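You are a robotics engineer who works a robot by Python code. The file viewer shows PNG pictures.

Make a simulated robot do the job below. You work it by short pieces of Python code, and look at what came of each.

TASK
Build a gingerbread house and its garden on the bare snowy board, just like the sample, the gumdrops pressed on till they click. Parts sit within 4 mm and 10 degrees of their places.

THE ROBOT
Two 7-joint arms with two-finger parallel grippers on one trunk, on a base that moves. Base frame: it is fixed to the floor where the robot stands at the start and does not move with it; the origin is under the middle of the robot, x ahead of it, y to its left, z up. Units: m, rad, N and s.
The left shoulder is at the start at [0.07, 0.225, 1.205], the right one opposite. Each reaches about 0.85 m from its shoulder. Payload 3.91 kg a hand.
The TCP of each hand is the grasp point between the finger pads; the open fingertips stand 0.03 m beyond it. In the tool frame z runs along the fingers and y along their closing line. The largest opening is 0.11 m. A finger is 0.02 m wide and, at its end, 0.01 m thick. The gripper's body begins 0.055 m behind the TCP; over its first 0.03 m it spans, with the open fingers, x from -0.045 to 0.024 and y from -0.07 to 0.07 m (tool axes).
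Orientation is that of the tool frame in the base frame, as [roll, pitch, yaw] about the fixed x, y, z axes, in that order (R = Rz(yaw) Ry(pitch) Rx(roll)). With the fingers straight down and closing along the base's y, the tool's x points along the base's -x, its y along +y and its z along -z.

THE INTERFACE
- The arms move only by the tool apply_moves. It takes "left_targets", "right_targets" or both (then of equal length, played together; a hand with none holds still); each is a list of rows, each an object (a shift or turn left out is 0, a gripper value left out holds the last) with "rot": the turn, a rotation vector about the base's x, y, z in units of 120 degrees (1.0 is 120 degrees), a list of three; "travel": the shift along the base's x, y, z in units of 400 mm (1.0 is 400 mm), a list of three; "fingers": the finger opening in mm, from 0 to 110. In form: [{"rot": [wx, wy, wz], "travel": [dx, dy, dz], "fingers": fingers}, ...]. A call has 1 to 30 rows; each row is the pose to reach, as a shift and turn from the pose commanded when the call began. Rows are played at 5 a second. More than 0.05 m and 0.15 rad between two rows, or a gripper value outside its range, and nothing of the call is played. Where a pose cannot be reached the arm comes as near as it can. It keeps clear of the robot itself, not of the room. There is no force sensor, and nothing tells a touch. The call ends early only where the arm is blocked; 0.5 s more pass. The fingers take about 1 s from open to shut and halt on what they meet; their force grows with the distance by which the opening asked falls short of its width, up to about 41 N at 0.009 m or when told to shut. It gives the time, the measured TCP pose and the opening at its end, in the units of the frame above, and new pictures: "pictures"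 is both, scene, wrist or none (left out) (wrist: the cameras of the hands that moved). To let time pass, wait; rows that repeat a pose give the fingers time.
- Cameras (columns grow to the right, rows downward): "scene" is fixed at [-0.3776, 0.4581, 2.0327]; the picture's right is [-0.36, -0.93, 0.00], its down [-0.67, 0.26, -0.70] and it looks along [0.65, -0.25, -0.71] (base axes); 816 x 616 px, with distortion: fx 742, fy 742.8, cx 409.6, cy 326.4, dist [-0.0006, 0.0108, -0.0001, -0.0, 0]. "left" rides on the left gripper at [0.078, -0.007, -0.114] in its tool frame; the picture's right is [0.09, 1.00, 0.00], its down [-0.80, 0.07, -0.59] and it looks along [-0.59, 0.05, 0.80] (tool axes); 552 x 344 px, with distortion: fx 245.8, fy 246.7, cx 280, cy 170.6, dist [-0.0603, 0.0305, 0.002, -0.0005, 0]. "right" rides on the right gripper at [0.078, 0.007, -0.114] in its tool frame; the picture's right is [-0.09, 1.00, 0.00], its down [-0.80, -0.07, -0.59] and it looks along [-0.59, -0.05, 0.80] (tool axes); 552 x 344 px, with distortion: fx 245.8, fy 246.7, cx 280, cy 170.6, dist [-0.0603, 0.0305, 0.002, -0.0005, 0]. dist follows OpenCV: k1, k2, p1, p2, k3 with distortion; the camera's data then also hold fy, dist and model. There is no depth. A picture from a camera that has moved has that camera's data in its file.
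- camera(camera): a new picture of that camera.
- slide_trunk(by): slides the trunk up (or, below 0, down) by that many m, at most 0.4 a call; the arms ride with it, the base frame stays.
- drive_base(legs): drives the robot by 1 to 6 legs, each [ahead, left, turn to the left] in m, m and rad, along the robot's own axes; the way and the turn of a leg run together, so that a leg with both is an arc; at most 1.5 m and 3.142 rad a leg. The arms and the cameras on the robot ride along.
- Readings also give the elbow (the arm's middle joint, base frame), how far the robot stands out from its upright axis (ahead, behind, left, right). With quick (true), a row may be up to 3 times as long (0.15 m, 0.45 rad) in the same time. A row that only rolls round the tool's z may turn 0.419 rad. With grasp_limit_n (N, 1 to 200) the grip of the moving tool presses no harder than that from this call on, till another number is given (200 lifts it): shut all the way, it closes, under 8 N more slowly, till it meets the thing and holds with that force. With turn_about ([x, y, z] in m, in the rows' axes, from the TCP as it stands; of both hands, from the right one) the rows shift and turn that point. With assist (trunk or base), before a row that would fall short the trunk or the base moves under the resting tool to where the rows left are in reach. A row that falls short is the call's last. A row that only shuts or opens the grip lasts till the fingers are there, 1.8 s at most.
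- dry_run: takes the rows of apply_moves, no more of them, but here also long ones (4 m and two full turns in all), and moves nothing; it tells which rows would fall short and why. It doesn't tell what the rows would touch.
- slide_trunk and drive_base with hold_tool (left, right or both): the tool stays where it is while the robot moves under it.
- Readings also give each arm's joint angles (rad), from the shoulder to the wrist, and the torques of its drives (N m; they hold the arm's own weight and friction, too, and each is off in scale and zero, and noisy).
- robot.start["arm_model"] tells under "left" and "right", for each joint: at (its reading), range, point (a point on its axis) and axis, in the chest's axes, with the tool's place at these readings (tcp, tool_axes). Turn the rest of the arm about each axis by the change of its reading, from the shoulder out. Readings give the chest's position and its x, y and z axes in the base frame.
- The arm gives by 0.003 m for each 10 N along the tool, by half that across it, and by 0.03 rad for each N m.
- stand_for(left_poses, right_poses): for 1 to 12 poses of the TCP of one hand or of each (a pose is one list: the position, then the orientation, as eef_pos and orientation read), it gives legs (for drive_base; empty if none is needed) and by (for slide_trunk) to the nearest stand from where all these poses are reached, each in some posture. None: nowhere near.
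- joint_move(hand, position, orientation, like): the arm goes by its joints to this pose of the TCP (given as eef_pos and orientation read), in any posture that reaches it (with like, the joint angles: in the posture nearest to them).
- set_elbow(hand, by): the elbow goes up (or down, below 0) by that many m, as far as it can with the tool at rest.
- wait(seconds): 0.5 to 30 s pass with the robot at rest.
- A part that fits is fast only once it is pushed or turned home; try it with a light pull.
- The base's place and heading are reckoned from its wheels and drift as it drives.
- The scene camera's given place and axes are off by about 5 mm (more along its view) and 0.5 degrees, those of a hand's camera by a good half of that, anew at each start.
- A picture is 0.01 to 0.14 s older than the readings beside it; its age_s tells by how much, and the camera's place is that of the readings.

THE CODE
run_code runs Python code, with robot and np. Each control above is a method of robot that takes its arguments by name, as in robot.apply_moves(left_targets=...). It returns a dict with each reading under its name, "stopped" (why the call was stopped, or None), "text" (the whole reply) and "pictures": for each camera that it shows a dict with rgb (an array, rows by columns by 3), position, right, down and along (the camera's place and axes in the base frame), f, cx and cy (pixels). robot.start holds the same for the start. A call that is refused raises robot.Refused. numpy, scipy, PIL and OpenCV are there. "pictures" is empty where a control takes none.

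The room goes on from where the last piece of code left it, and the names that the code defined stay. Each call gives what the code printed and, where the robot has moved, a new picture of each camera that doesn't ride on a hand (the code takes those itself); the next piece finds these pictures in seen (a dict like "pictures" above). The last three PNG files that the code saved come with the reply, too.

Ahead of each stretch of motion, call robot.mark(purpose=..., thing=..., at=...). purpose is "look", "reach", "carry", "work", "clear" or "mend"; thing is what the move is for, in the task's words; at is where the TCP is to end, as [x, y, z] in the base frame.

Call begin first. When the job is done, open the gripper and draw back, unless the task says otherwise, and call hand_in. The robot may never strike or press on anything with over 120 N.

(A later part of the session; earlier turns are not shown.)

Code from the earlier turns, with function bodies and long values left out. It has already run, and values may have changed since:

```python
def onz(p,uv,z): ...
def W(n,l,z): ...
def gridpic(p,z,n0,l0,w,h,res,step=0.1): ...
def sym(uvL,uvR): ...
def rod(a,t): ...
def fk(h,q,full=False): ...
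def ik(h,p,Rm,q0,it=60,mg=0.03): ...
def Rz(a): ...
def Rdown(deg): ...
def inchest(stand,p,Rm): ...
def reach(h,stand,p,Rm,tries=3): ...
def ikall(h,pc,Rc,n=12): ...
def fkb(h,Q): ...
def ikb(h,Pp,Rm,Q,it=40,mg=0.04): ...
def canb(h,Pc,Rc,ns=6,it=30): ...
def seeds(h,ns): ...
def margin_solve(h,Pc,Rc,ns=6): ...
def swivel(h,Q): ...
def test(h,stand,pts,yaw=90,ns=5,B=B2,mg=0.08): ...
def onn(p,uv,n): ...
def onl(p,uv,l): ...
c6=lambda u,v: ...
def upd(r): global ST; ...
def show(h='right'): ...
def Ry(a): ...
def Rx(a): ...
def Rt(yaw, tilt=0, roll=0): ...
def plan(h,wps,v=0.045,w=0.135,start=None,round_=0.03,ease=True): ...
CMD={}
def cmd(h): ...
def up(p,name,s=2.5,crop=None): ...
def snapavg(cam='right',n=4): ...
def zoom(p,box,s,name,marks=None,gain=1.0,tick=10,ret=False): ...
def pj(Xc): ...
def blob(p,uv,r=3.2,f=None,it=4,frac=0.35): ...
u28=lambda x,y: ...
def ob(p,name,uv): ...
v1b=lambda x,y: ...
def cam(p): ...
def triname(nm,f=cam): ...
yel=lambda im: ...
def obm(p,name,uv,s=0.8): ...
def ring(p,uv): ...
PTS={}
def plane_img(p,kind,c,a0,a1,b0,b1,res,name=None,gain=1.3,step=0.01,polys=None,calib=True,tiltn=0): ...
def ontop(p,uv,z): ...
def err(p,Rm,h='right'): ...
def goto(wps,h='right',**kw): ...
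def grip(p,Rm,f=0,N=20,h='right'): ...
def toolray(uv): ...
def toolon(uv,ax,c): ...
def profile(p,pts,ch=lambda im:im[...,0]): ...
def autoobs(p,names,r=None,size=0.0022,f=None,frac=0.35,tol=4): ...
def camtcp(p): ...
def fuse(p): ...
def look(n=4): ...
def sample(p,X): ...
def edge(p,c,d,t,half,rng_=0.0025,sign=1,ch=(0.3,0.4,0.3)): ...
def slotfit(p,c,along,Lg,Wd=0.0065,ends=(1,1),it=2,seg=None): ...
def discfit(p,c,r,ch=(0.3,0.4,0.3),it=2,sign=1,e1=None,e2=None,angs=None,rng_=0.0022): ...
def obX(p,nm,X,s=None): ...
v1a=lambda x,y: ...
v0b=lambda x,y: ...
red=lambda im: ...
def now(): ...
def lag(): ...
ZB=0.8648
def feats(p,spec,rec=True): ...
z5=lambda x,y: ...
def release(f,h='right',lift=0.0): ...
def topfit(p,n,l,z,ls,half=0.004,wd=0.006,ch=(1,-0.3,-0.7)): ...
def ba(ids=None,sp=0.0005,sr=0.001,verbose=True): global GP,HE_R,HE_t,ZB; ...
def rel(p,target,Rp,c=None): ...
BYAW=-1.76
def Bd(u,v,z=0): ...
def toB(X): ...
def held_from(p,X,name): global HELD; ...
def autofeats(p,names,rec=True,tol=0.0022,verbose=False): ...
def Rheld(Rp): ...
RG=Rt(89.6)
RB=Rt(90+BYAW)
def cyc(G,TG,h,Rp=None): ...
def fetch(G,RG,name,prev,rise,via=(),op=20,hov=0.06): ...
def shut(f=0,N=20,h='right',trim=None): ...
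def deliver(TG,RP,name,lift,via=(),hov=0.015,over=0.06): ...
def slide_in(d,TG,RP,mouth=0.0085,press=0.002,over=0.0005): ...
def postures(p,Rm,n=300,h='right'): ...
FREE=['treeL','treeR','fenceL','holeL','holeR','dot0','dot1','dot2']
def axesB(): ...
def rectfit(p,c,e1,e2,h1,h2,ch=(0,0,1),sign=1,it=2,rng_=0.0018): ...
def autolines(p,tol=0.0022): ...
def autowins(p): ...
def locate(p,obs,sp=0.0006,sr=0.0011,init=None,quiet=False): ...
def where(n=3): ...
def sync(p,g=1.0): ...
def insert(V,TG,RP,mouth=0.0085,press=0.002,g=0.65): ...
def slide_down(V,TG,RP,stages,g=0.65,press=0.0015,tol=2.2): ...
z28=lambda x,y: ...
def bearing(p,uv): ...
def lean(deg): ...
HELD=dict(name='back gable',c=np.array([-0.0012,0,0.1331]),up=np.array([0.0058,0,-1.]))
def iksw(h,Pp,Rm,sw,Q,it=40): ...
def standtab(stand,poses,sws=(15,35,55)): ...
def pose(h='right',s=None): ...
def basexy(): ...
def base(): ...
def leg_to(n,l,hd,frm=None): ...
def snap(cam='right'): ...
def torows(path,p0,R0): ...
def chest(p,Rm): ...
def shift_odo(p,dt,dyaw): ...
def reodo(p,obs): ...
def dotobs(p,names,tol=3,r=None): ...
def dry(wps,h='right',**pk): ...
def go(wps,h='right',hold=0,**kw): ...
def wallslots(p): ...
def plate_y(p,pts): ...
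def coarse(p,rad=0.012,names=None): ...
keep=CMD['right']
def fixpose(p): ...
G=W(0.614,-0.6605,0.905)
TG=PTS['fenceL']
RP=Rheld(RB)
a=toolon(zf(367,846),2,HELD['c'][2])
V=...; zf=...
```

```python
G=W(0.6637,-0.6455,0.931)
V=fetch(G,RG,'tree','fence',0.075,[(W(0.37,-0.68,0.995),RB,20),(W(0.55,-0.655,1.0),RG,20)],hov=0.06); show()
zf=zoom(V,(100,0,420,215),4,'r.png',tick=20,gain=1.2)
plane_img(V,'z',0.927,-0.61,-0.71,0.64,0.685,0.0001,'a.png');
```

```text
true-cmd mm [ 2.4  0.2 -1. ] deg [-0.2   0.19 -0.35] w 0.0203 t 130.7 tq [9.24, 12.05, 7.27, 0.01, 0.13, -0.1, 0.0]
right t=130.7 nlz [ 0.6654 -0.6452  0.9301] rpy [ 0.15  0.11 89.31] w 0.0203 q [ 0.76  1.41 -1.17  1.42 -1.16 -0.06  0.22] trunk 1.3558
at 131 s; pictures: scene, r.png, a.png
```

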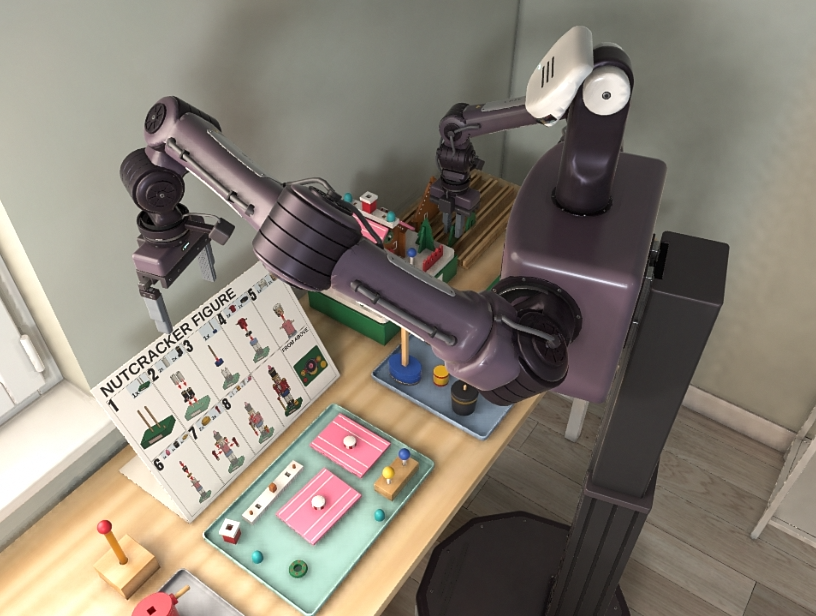

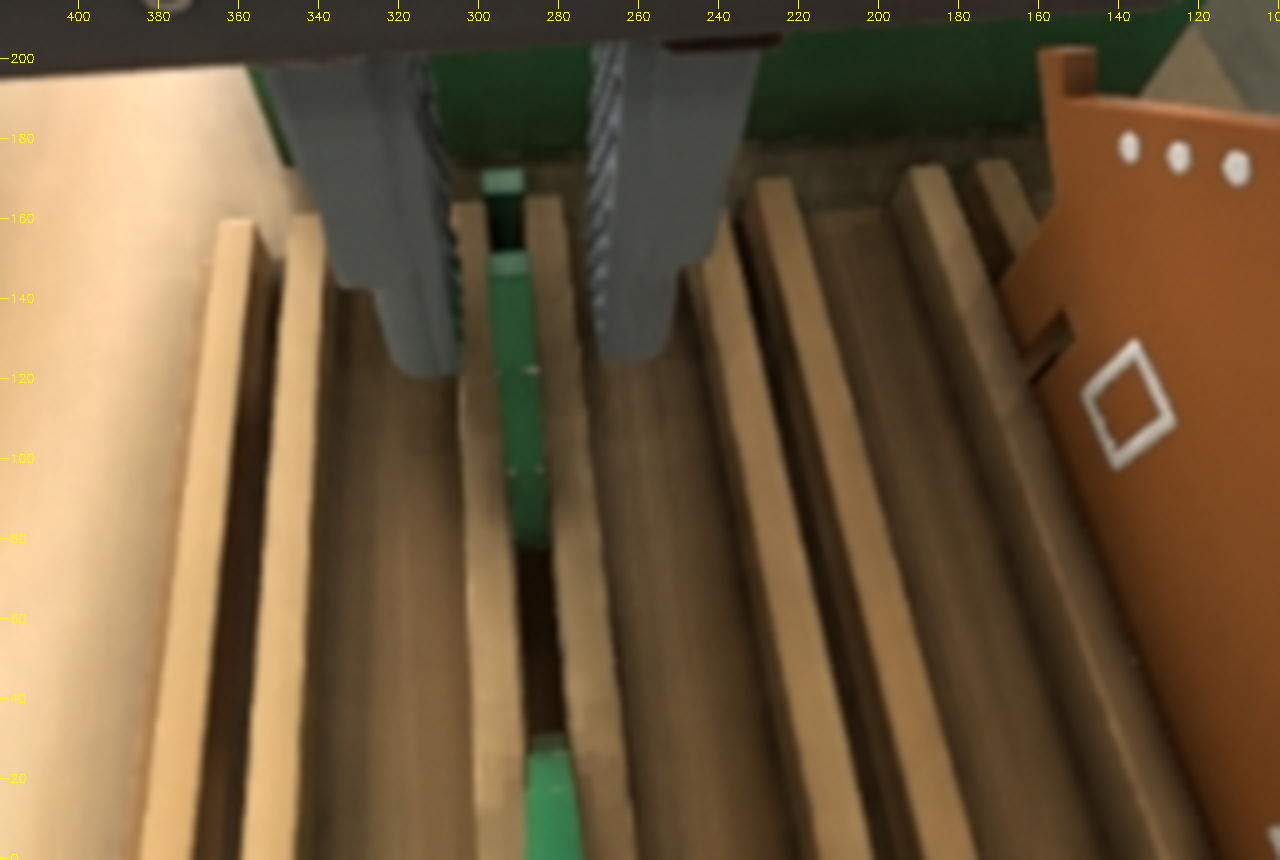

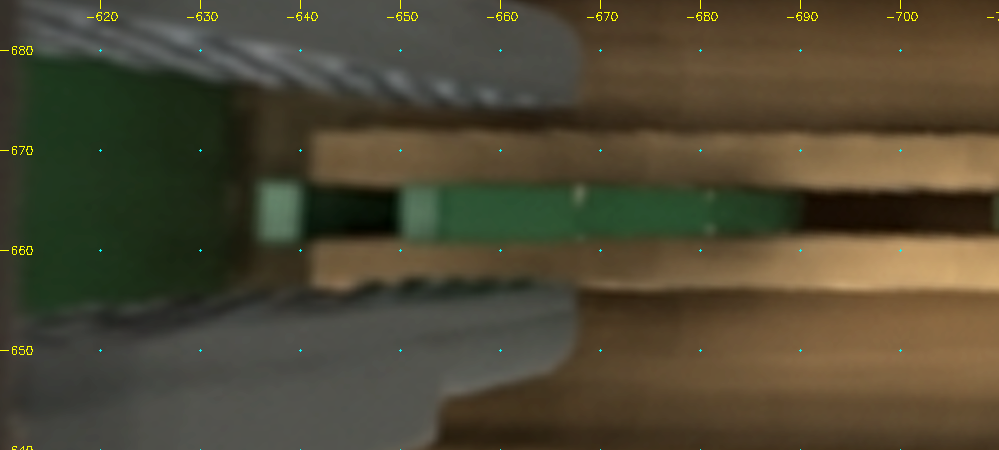

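```python
shut(trim=W(-0.0018,0,0)); held_from(V,W(0.6639,-0.6449,0.8635),'tree low')
TG=PTS['treeL']; RP=Rheld(RB)
V=deliver(TG,RP,'tree',0.05,[(W(0.55,-0.655,1.01),RP,None),(W(0.40,-0.665,1.005),RP,None)],over=0.05)
zf=zoom(V,(0,0,552,230),2.8,'r.png',tick=20,gain=1.0); zf=zoom(V,(250,65,320,190),9,'a.png'); show()
```

```text
shut: w 0.0059
held [-0.6  2.  66.5] [ 0.0035  0.0034 -1.    ]
true-cmd mm [ 0.3 -1.7  0.8] deg [ 0.07 -0.    0.11] w 0.006 t 134.9 tq [-2.6, 9.32, 3.8, -0.51, 0.0, 0.1, 0.06]
L0 -1.3 L3 -0.9 L4 -0.6 F3 0.2 F4 0.2 K4 -0.3 x:treeL
locate: shift [0.29 0.86 0.09] [-0.    0.01 -0.02] res px [0.4, 0.0, 0.2, 0.0, 0.0, 0.0]
right t=134.9 nlz [ 0.3524 -0.682   0.9463] rpy [ 0.03  0.11 88.34] w 0.006 q [ 0.79  2.22 -1.96  2.14 -0.46 -0.08  0.03] trunk 1.3573
at 135 s; pictures: scene, r.png, a.png
```

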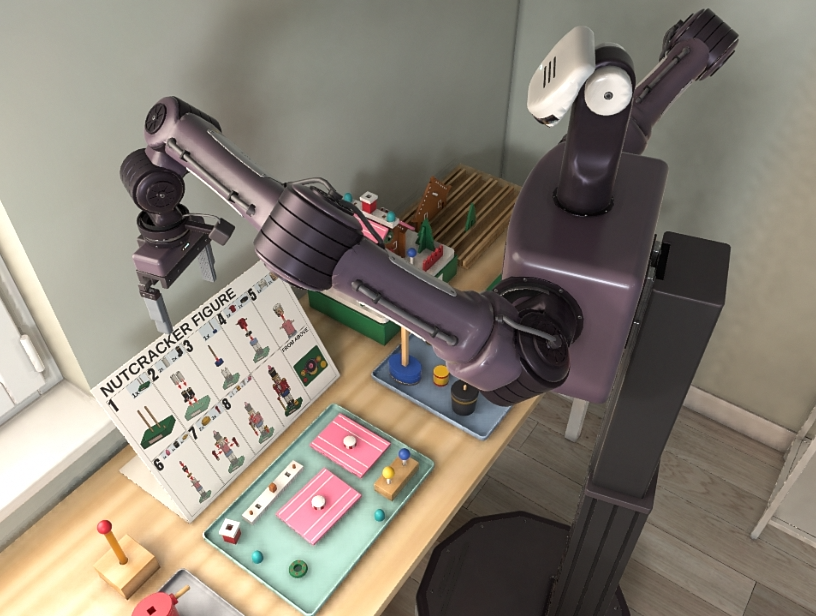

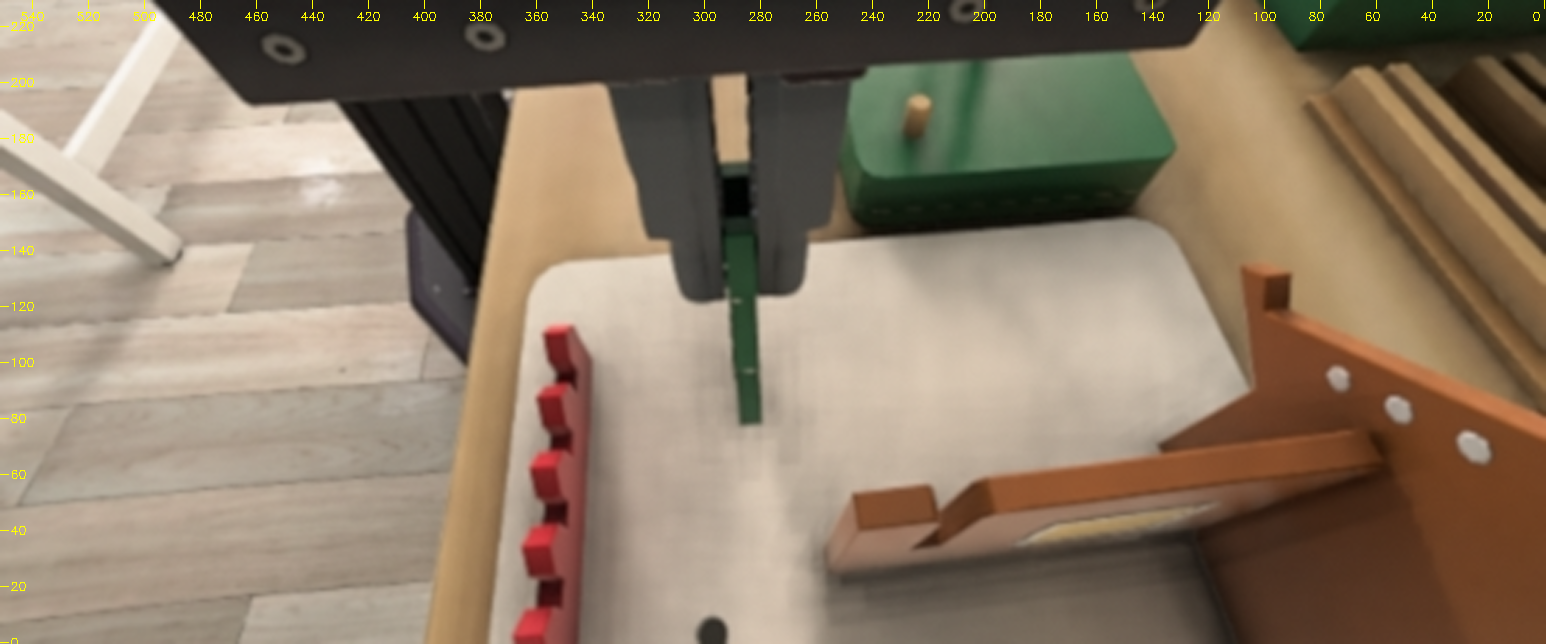

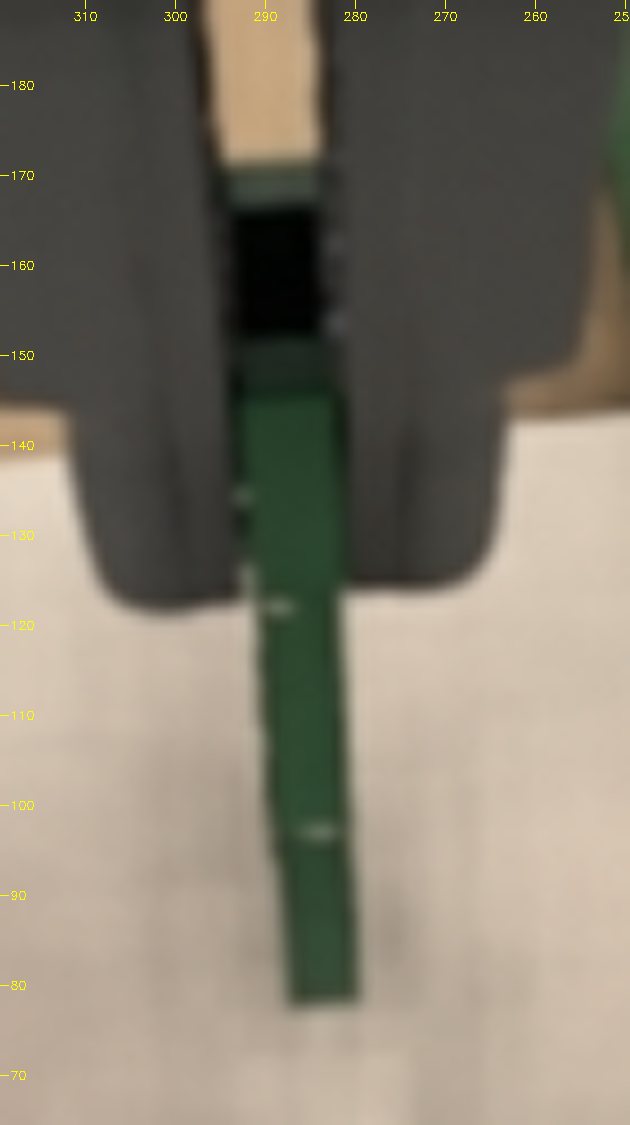

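```python
FREE.remove('treeL')
zz=HELD['c'][2]; a=toolon(zf(324,1005),2,zz); b=toolon(zf(272,161),2,zz-0.063); print(a*1000,b*1000,'ref 24.87, -11.77 at centre -2.5')
cx=a[0]-0.02487-0.0025; print(cx)
if abs(cx-HELD['c'][0])<0.0012:
    HELD['c']=np.array([(cx+HELD['c'][0])/2,a[1],zz])
    V,d,PP=insert(V,TG,RP,g=0.6); zf=zoom(V,(150,0,420,215),4,'r.png',tick=20)
```

```text
[26.9686 -0.1814 66.5164] [-9.1467 -0.3939  3.5164] ref 24.87, -11.77 at centre -2.5
-0.0004013592667090906
part minus place mm [ 0.71 -0.86 15.91] deg [0.08 0.01 0.09]
true-cmd mm [ 0.5  0.1 -1. ] deg [0.18 0.01 0.15] w 0.006 t 136.4 tq [-2.61, 9.75, 3.56, -0.69, 0.17, -0.34, -0.03]
L0 -0.5 L3 0.1 L4 0.4 F3 -0.3 F4 -0.2 K4 -0.1 
locate: shift [-0.11 -0.09  0.2 ] [-0.01  0.01 -0.03] res px [0.5, 0.1, 0.3, 0.0, 0.0, 0.1]
part minus place mm [0.33 0.21 4.69] deg [0.18 0.03 0.12]
true-cmd mm [0.6 0.1 1.9] deg [0.2  0.15 0.03] w 0.006 t 137.6 tq [-2.08, 8.1, 3.08, -0.38, 0.36, -0.17, -0.04]
L0 -0.2 L3 0.1 L4 0.0 F3 -0.1 K4 -0.3 
locate: shift [ 0.07 -0.12  0.25] [-0.    0.   -0.01] res px [0.1, 0.1, 0.0, 0.0, 0.1]
part minus place mm [0.35 0.11 0.15] deg [0.2  0.16 0.01]
at 138 s; pictures: scene, r.png
```

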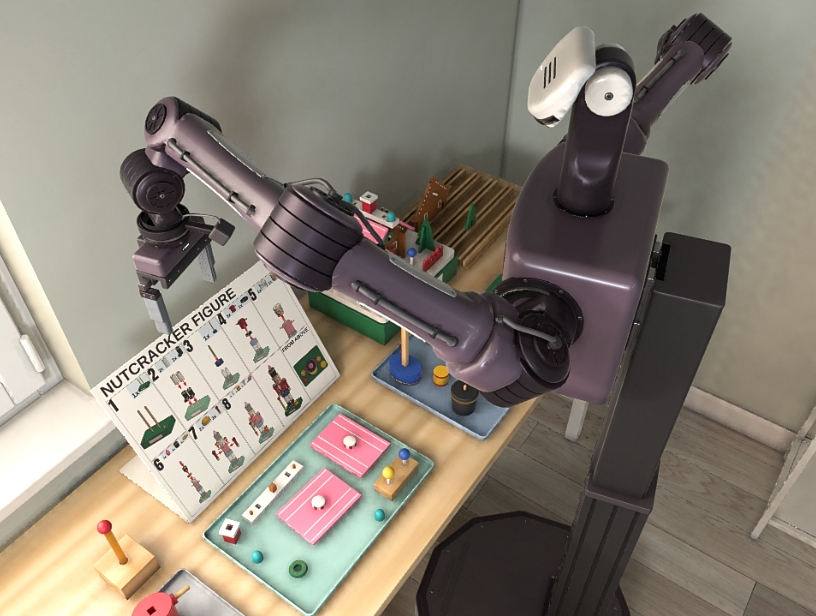

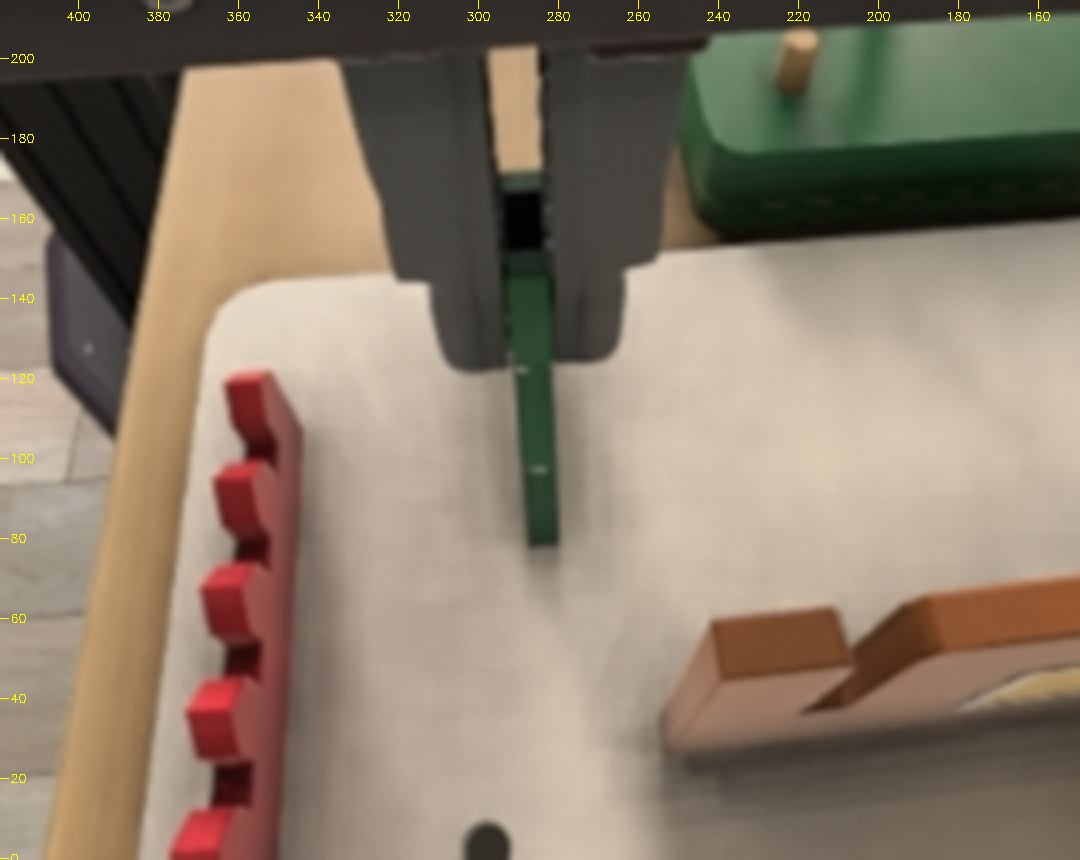

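```python
G=W(0.6633-0.0018,-0.7285,0.9525)
V=fetch(G,RG,'tree top half','tree',0.06,[(W(0.50,-0.665,1.01),RB,20),(W(0.60,-0.71,1.01),RG,20)],hov=0.05); show()
zf=zoom(V,(100,0,420,215),4,'r.png',tick=20,gain=1.2)
plane_img(V,'z',0.9375,-0.69,-0.79,0.64,0.685,0.0001,'a.png');
```

```text
true-cmd mm [ 0.3  0.1 -2.1] deg [-0.1   0.15  0.07] w 0.0197 t 142.0 tq [8.09, 13.67, 7.11, -0.59, 0.15, -0.15, 0.05]
right t=142.0 nlz [ 0.6612 -0.7287  0.9503] rpy [ 0.09  0.   89.71] w 0.0197 q [ 0.74  1.46 -1.13  1.22 -1.18  0.04 -0.01] trunk 1.3579
at 142 s; pictures: scene, r.png, a.png
```

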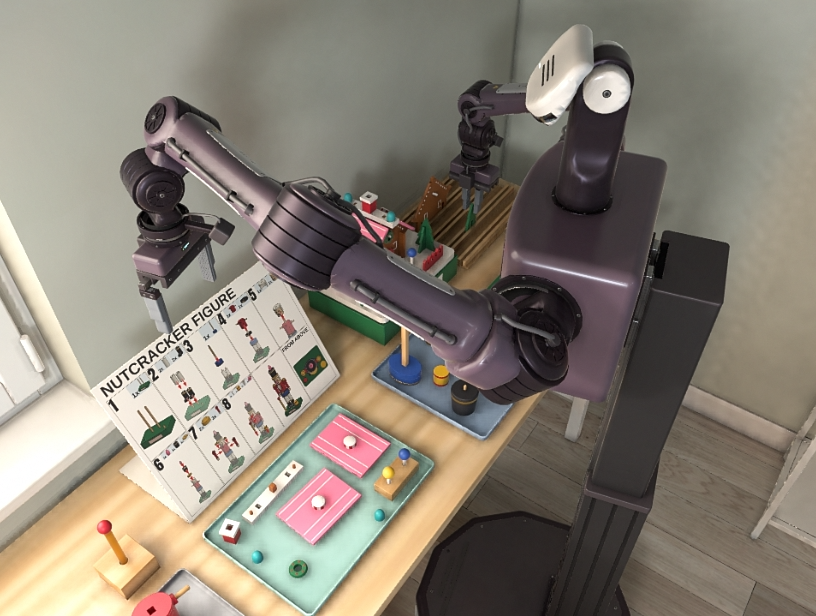

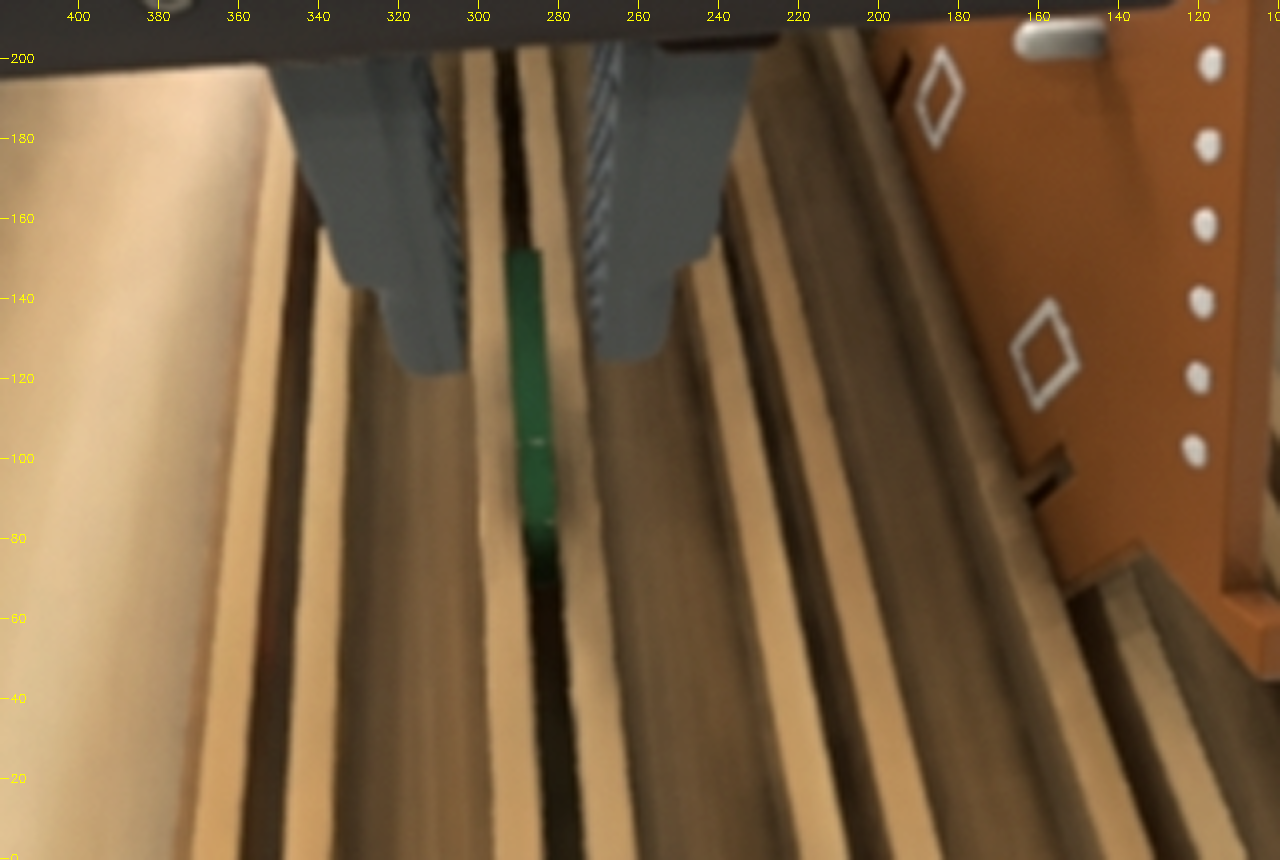

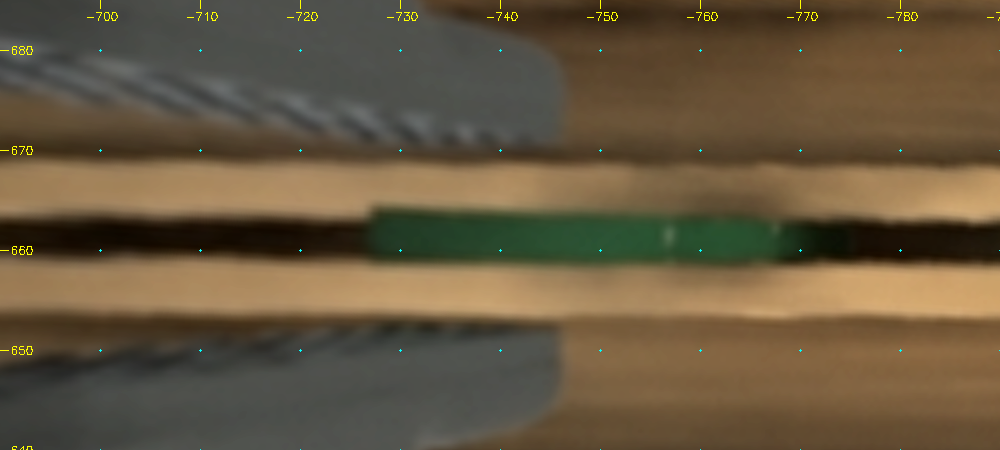

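```python
shut(trim=W(0,0.0005,0.001)); V=look(2); held_from(V,W(0.6616,-0.7270,0.8553),'tree top')
TG=Bd(-0.0747,0.108); RP=Rheld(Rt(BYAW))
V=deliver(TG,RP,'tree top half',0.05,[(W(0.58,-0.69,1.045),Rt(65),None),(W(0.44,-0.67,1.05),Rt(15),None)],hov=0.069,over=0.086)
zf=zoom(V,(0,0,552,230),2.8,'r.png',tick=20,gain=1.0); zf=zoom(V,(235,45,335,160),9,'a.png'); show()
```

```text
shut: w 0.0051
held [-1.4  0.9 96.7] [-0.0009  0.0005 -1.    ]
true-cmd mm [ 0.8 -0.3 -0.6] deg [ 0.14  0.1  -0.32] w 0.0053 t 147.3 tq [-4.88, 6.55, 5.5, -0.53, -0.03, -0.04, 0.0]
L0 -0.4 L1 -0.7 R3 1.2 L3 -0.4 R4 1.3 F0 0.1 F1 0.2 F2 0.1 F3 0.4 holeL[0.2, -0.8] holeR[0.1, -0.8] dot0[0.1, -0.7] dot1[0.1, -0.7] dot2[0.1, -0.6]
locate: shift [ 0.05  0.47 -0.47] [0.01 0.02 0.01] res px [0.1, 0.2, 0.1, 0.0, 0.1, 0.1, 0.2, 0.2, 0.4, 0.2, 0.1, 0.0, 0.1, 0.2]
right t=147.3 nlz [ 0.3529 -0.6821  1.0295] rpy [ 0.09  0.06 -2.02] w 0.0053 q [ 1.04  2.53 -1.79  2.28 -0.89  0.01  1.54] trunk 1.3586
at 147 s; pictures: scene, r.png, a.png
```

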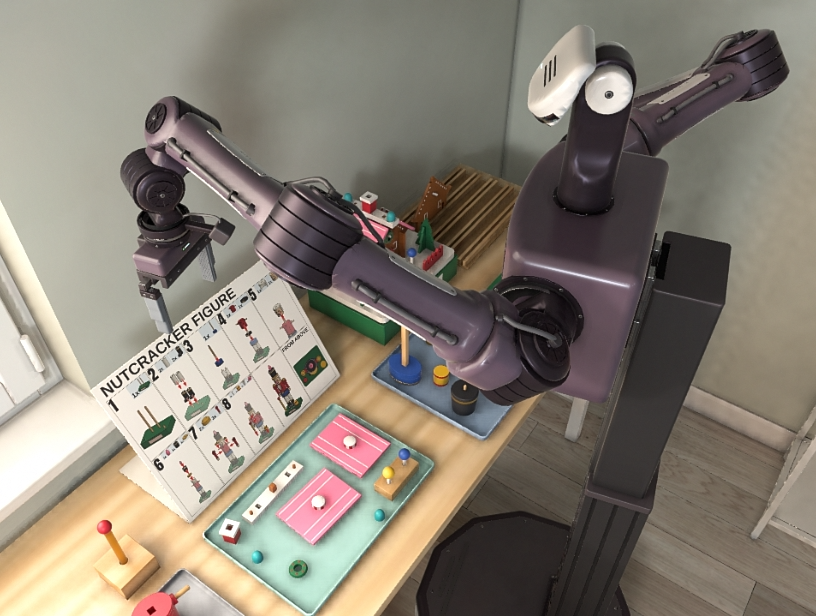

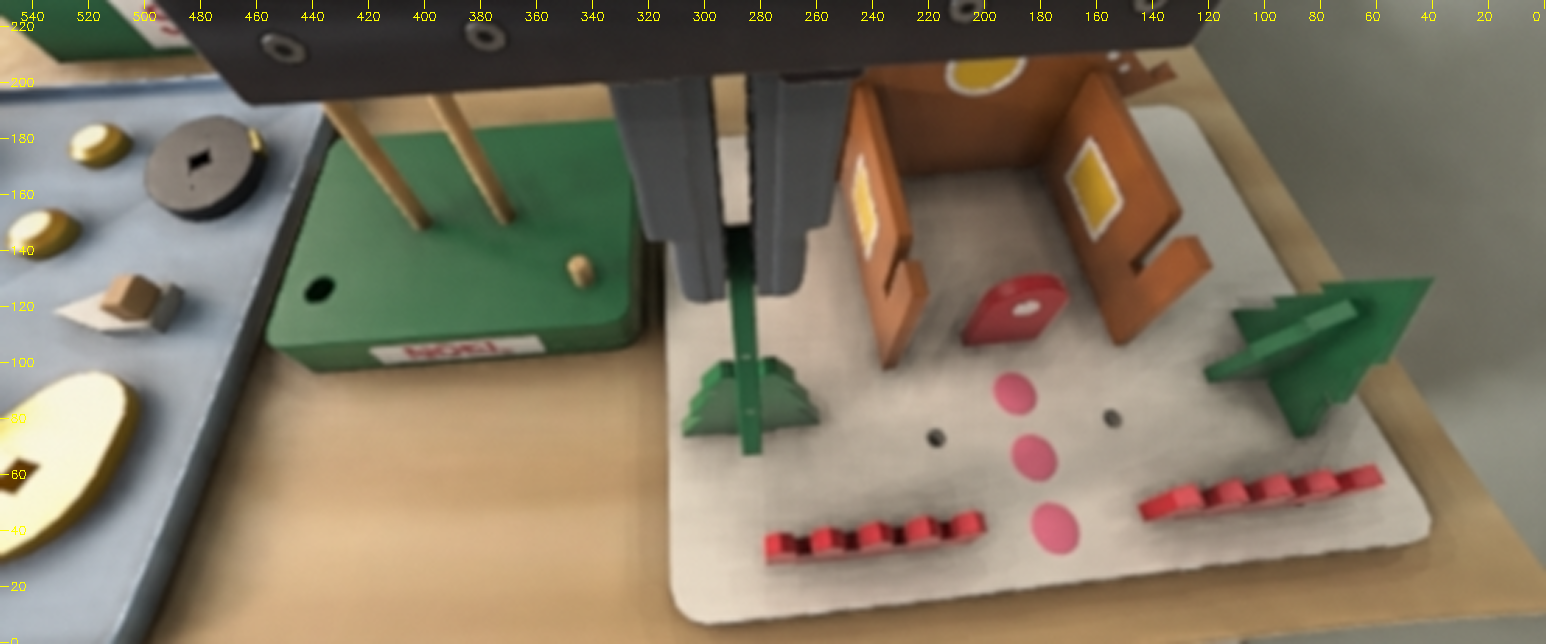

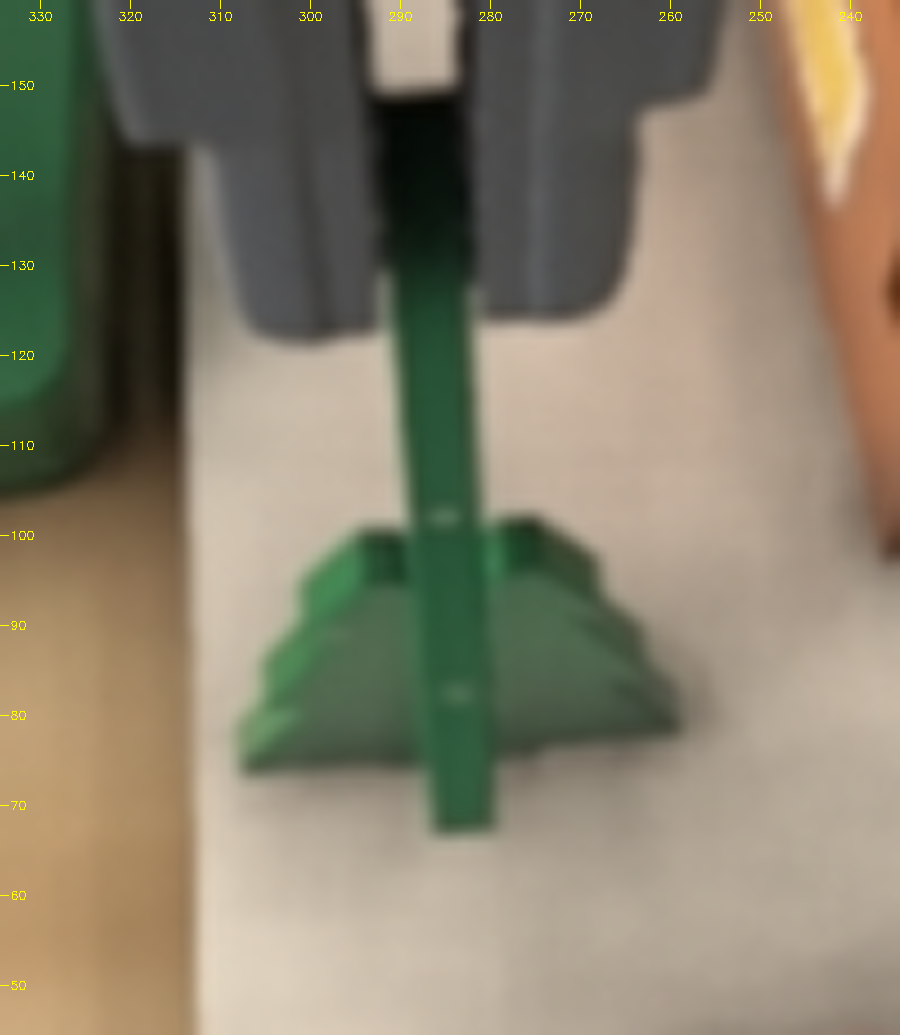

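```python
a=toolon(zf(464,832),2,HELD['c'][2]); print('base corner',a*1000)
tp=np.mean([toB(onz(cam(V),zf(*xy),ZB+0.0635)) for xy in [(360,528),(535,515),(362,583),(538,571)]],0); print(tp*1000)
HELD['c']=np.array([a[0]-0.0274,a[1],0.0967]); TG=Bd(tp[0],tp[1])
V,d,PP=slide_down(V,TG,RP,[(0.058,0.003),(0.026,0.003)]); zf=zoom(V,(0,0,420,215),3.5,'r.png',tick=20); show()
```

```text
base corner [27.0935 -0.2249 96.7096]
[-74.5563 107.6055  63.6627]
part minus place mm [-0.58  0.67 67.98] deg [ 0.16  0.11 -0.3 ]
true-cmd mm [-0.1  0.1  0.7] deg [-0.26  0.04  0.2 ] w 0.0053 t 148.6 tq [-4.48, 6.0, 5.12, -0.6, 0.14, -0.06, -0.12]
L0 -0.7 R3 0.6 L3 -0.5 R4 0.6 F0 0.8 F1 0.9 F2 1.0 F3 1.1 holeL[-0.7, -0.7] holeR[-0.6, -0.7] dot0[-0.7, -0.6] dot1[-0.7, -0.5] dot2[-0.7, -0.7]
locate: shift [ 0.78  0.57 -0.09] [ 0.01 -0.01 -0.01] res px [0.2, 0.1, 0.0, 0.0, 0.0, 0.2, 0.2, 0.4, 0.1, 0.1, 0.0, 0.1, 0.1]
part minus place mm [ 0.58  0.24 58.58] deg [-0.26  0.04  0.2 ]
true-cmd mm [-0.7  1.  -1.9] deg [-0.33  0.08  0.22] w 0.0053 t 150.2 tq [-4.49, 6.07, 5.13, 0.16, 0.09, -0.07, 0.03]
L0 -0.7 L1 -0.9 R3 -0.4 F0 0.6 F1 0.8 F2 0.9 F3 1.0 F4 0.9 winRi [-1.   0.  -0.6] holeL[-0.7, -0.3] holeR[-0.7, -0.0] dot0[-0.8, -0.1] dot1[-0.7, 0.0] dot2[-0.5, -0.0]
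locate: shift [0.66 0.45 0.77] [-0.   -0.01 -0.02] res px [0.2, 0.4, 0.0, 0.0, 0.2, 0.3, 0.4, 0.3, 0.3, 0.2, 0.1, 0.1, 0.2, 0.3]
part minus place mm [-0.37  0.84 24.85] deg [-0.33  0.08  0.2 ]
true-cmd mm [-0.7  0.8  2.1] deg [-0.34  0.11  0.2 ] w 0.0053 t 151.6 tq [-3.99, 4.59, 4.24, 0.51, 0.24, 0.03, 0.01]
L0 -0.5 L1 -0.6 R3 1.0 F1 0.5 F2 0.6 F3 0.9 F4 0.8 holeL[-0.2, -0.6] holeR[-0.1, -0.7] dot0[-0.2, -0.5] dot1[-0.2, -0.5] dot2[-0.2, -0.5]
locate: shift [ 0.49  0.34 -0.27] [ 0.02  0.02 -0.04] res px [0.2, 0.3, 0.1, 0.3, 0.3, 0.7, 0.5, 0.2, 0.2, 0.1, 0.2, 0.3]
part minus place mm [-0.46  0.16  0.37] deg [-0.32  0.11  0.16]
right t=151.6 nlz [ 0.3525 -0.6807  0.9619] rpy [-0.32  0.11 -1.5 ] w 0.0053 q [ 1.12  2.37 -2.03  2.16 -0.74 -0.12  1.49] trunk 1.3586
at 152 s; pictures: scene, r.png
```

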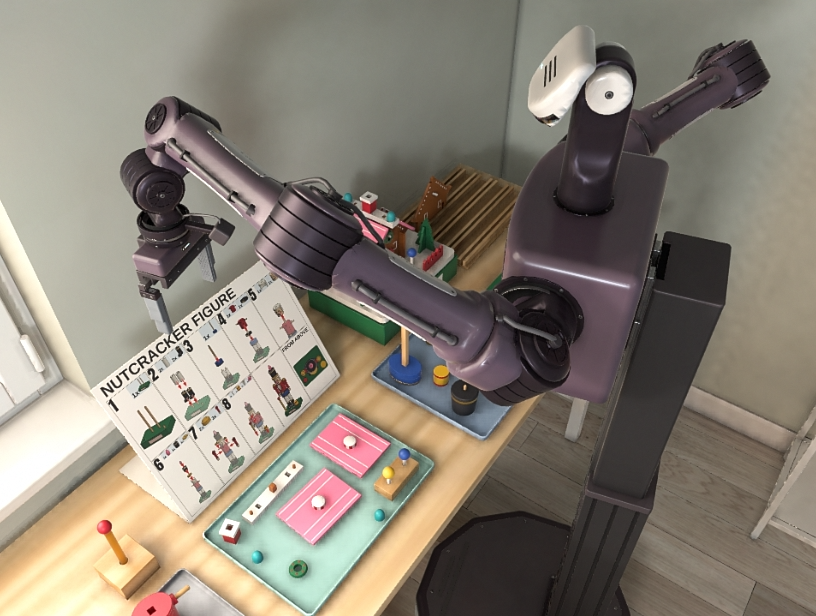

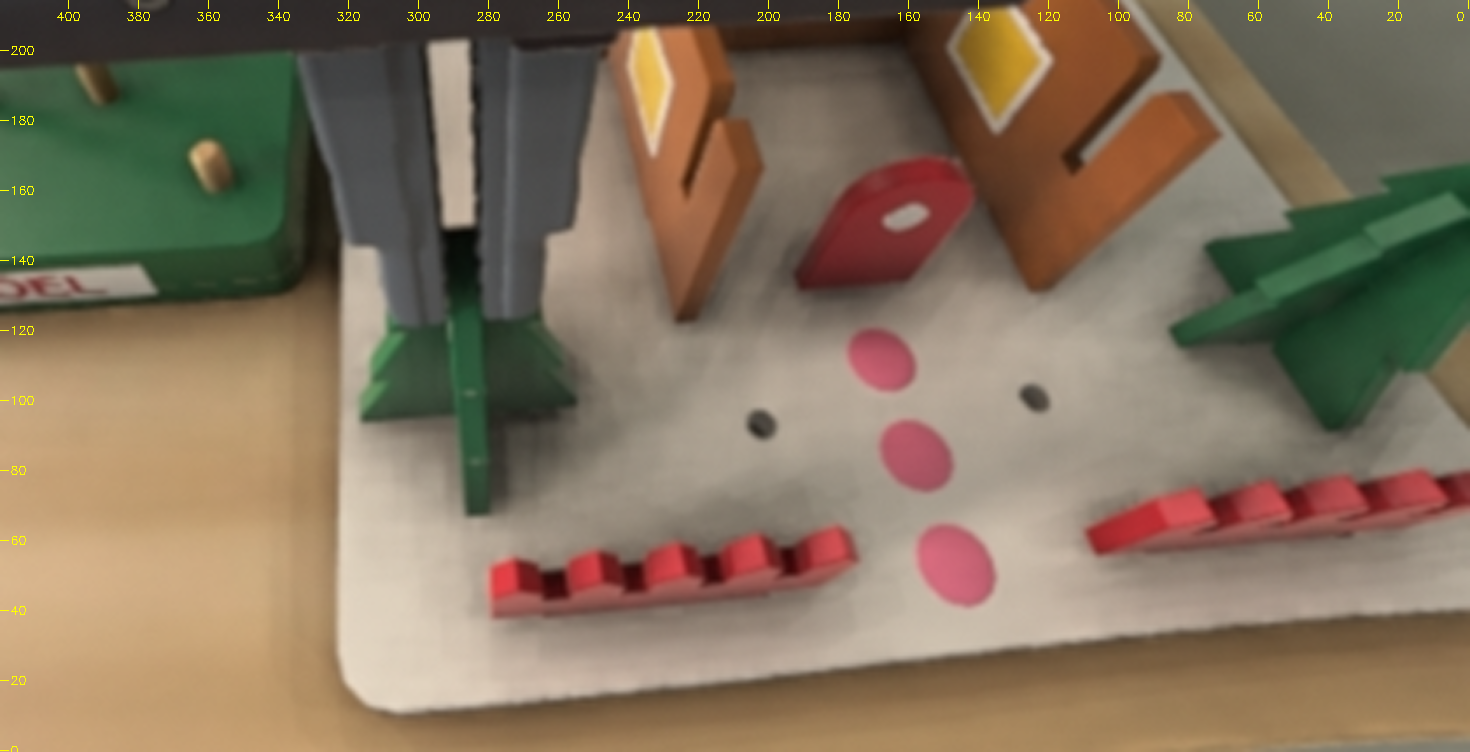

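```python
G=W(0.7634-0.001,-0.7003,0.991); top,Rc=CMD['right']
wp=[(top+[0,0,0.025],Rc,20,0.025),(top+[0,0,0.06],Rc,20),(W(0.50,-0.67,1.05),Rt(45),20),(W(0.68,-0.69,1.05),RG,20),(G+[0,0,0.05],RG,20),(G+[0,0,0.028],RG,20,0.03),(G,RG,20,0.012)]
print(dry(wp))
TG=Bd(-0.04,0)
wp2=[(G+[0,0,0.06],RG,None),(W(0.60,-0.72,1.14),RB,None),(W(0.42,-0.74,1.14),RB,None),(TG+[0,0,0.25],RB,None),(TG+[0,0,0.13],RB,None)]
print(dry(wp+wp2))
print(standtab((0.165,-0.212,12.8,1.357),[(w[0],w[1]) for w in wp[3:]+wp2],(0,15,35,55,70)))
```

```text
(20, 'every row is in reach')
(30, 'every row is in reach')
ooo.o...O OOo.Oo.oO Ooo.OO.oO O....OooO O....oOoO
at 152 s; pictures: scene
```

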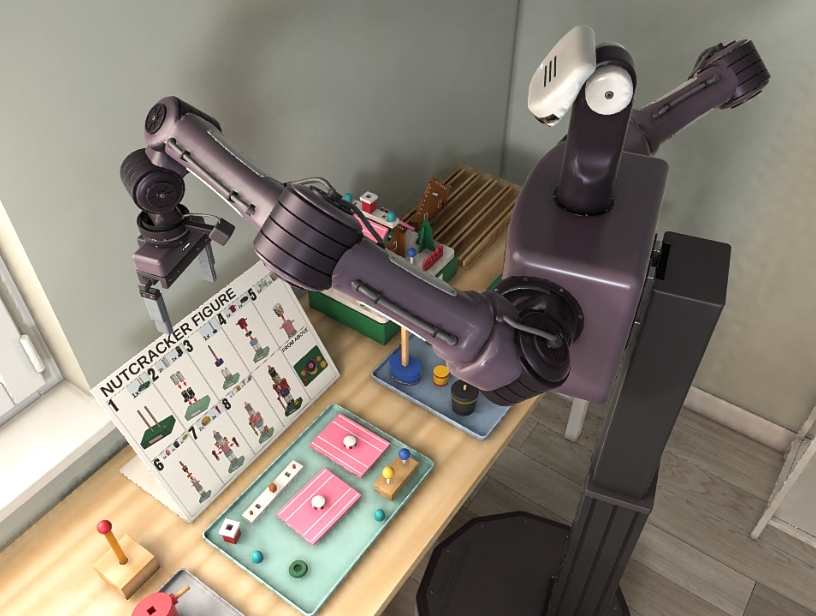

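```python
robot.mark(purpose='clear',thing='tree',at=(top+[0,0,0.06]).tolist()); release(18)
robot.mark(purpose='reach',thing='front gable',at=G.tolist())
go(wp); lag(); show(); V=look(3)
zf=zoom(V,(200,0,380,215),5,'r.png',tick=20,gain=1.3)
plane_img(V,'z',0.982,-0.66,-0.76,0.74,0.785,0.0001,'a.png');
```

```text
true-cmd mm [-0.1 -1.  -0.3] deg [ 0.12 -0.11 -0.08] w 0.0203 t 157.4 tq [14.62, 3.63, 5.7, -1.36, 0.07, -0.05, -0.03]
right t=157.4 nlz [ 0.7619 -0.7011  0.9899] rpy [-0.15 -0.11 89.54] w 0.0203 q [ 1.34  1.13 -1.6   0.79 -1.33  0.1  -0.09] trunk 1.3578
at 157 s; pictures: scene, r.png, a.png
```

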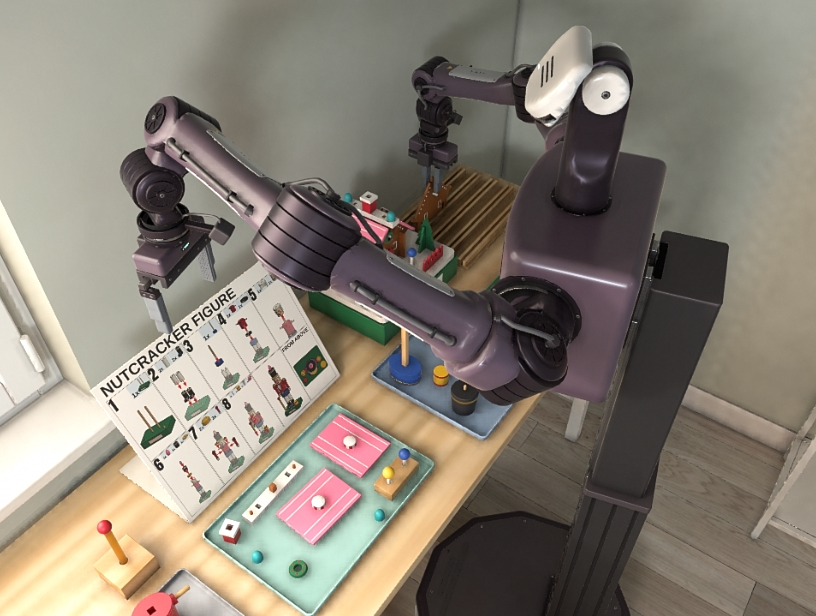

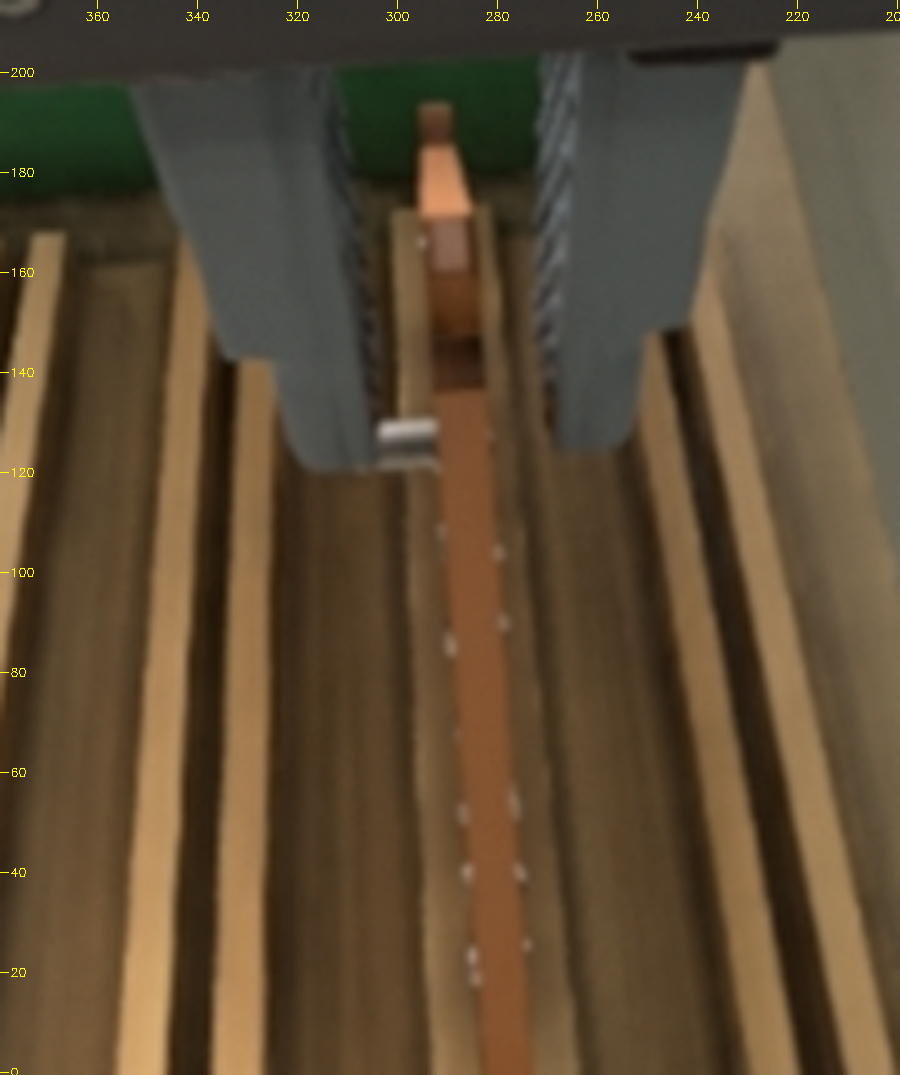

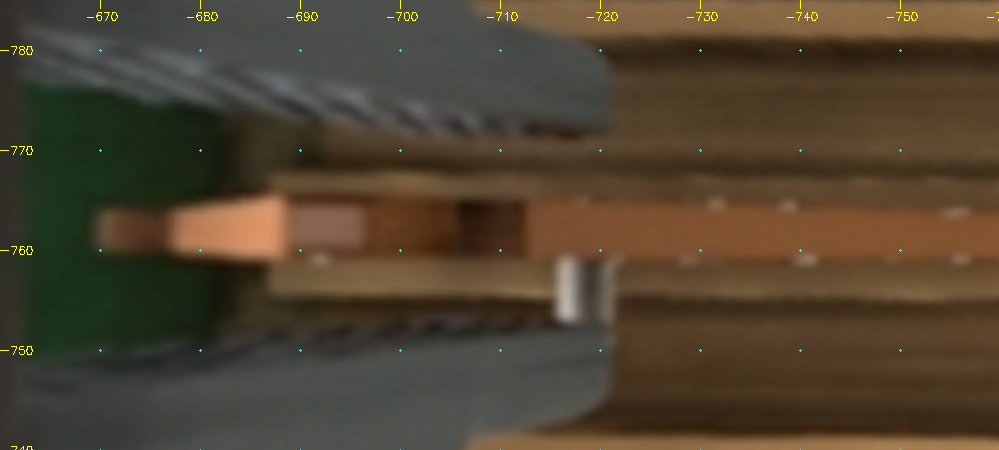

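```python
shut(); V=look(3); held_from(V,W(0.7622,-0.7005,0.855),'front gable'); zf=zoom(V,(240,100,330,200),9,'a.png',gain=1.4)
RP=Rheld(RB); TG=Bd(-0.040,0); PP=TG-RP@HELD['c']; G=CMD['right'][0]
wp=[(G+[0,0,0.02],RG,None,0.012),(G+[0,0,0.06],RG,None),(W(0.62,-0.77,1.15),RP,None),(W(0.50,-0.79,1.16),RP,None),(PP+[0,0,0.158],RP,None),(PP+[0,0,0.095],RP,None),(PP+[0,0,0.076],RP,None,0.008)]
print(dry(wp),dry(wp+[(PP,RP,None)]))
```

```text
shut: w 0.0055
held [ -2.    0.5 135.5] [ 0.0025 -0.0007 -1.    ]
(17, 'right hand would fall short: row 6, 7, 8, 9, 10, 11, 12, 13, 14, 15, 16, 17 (row 6: joint 3, 5 at its end (1 is at the shoulder); short by 0.031 m and 0.0 rad; another posture of the arm reaches the last pose; with assist the robot looks for a place from which the rows are in reach)') (19, 'right hand would fall short: row 6, 7, 8, 9, 10, 11, 12, 13, 14, 15, 16, 17, 18, 19 (row 6: joint 3, 5 at its end (1 is at the shoulder); short by 0.027 m and 0.0 rad; another posture of the arm reaches the last pose; with assist the robot looks for a place from which the rows are in reach)')
at 159 s; pictures: scene, a.png
```

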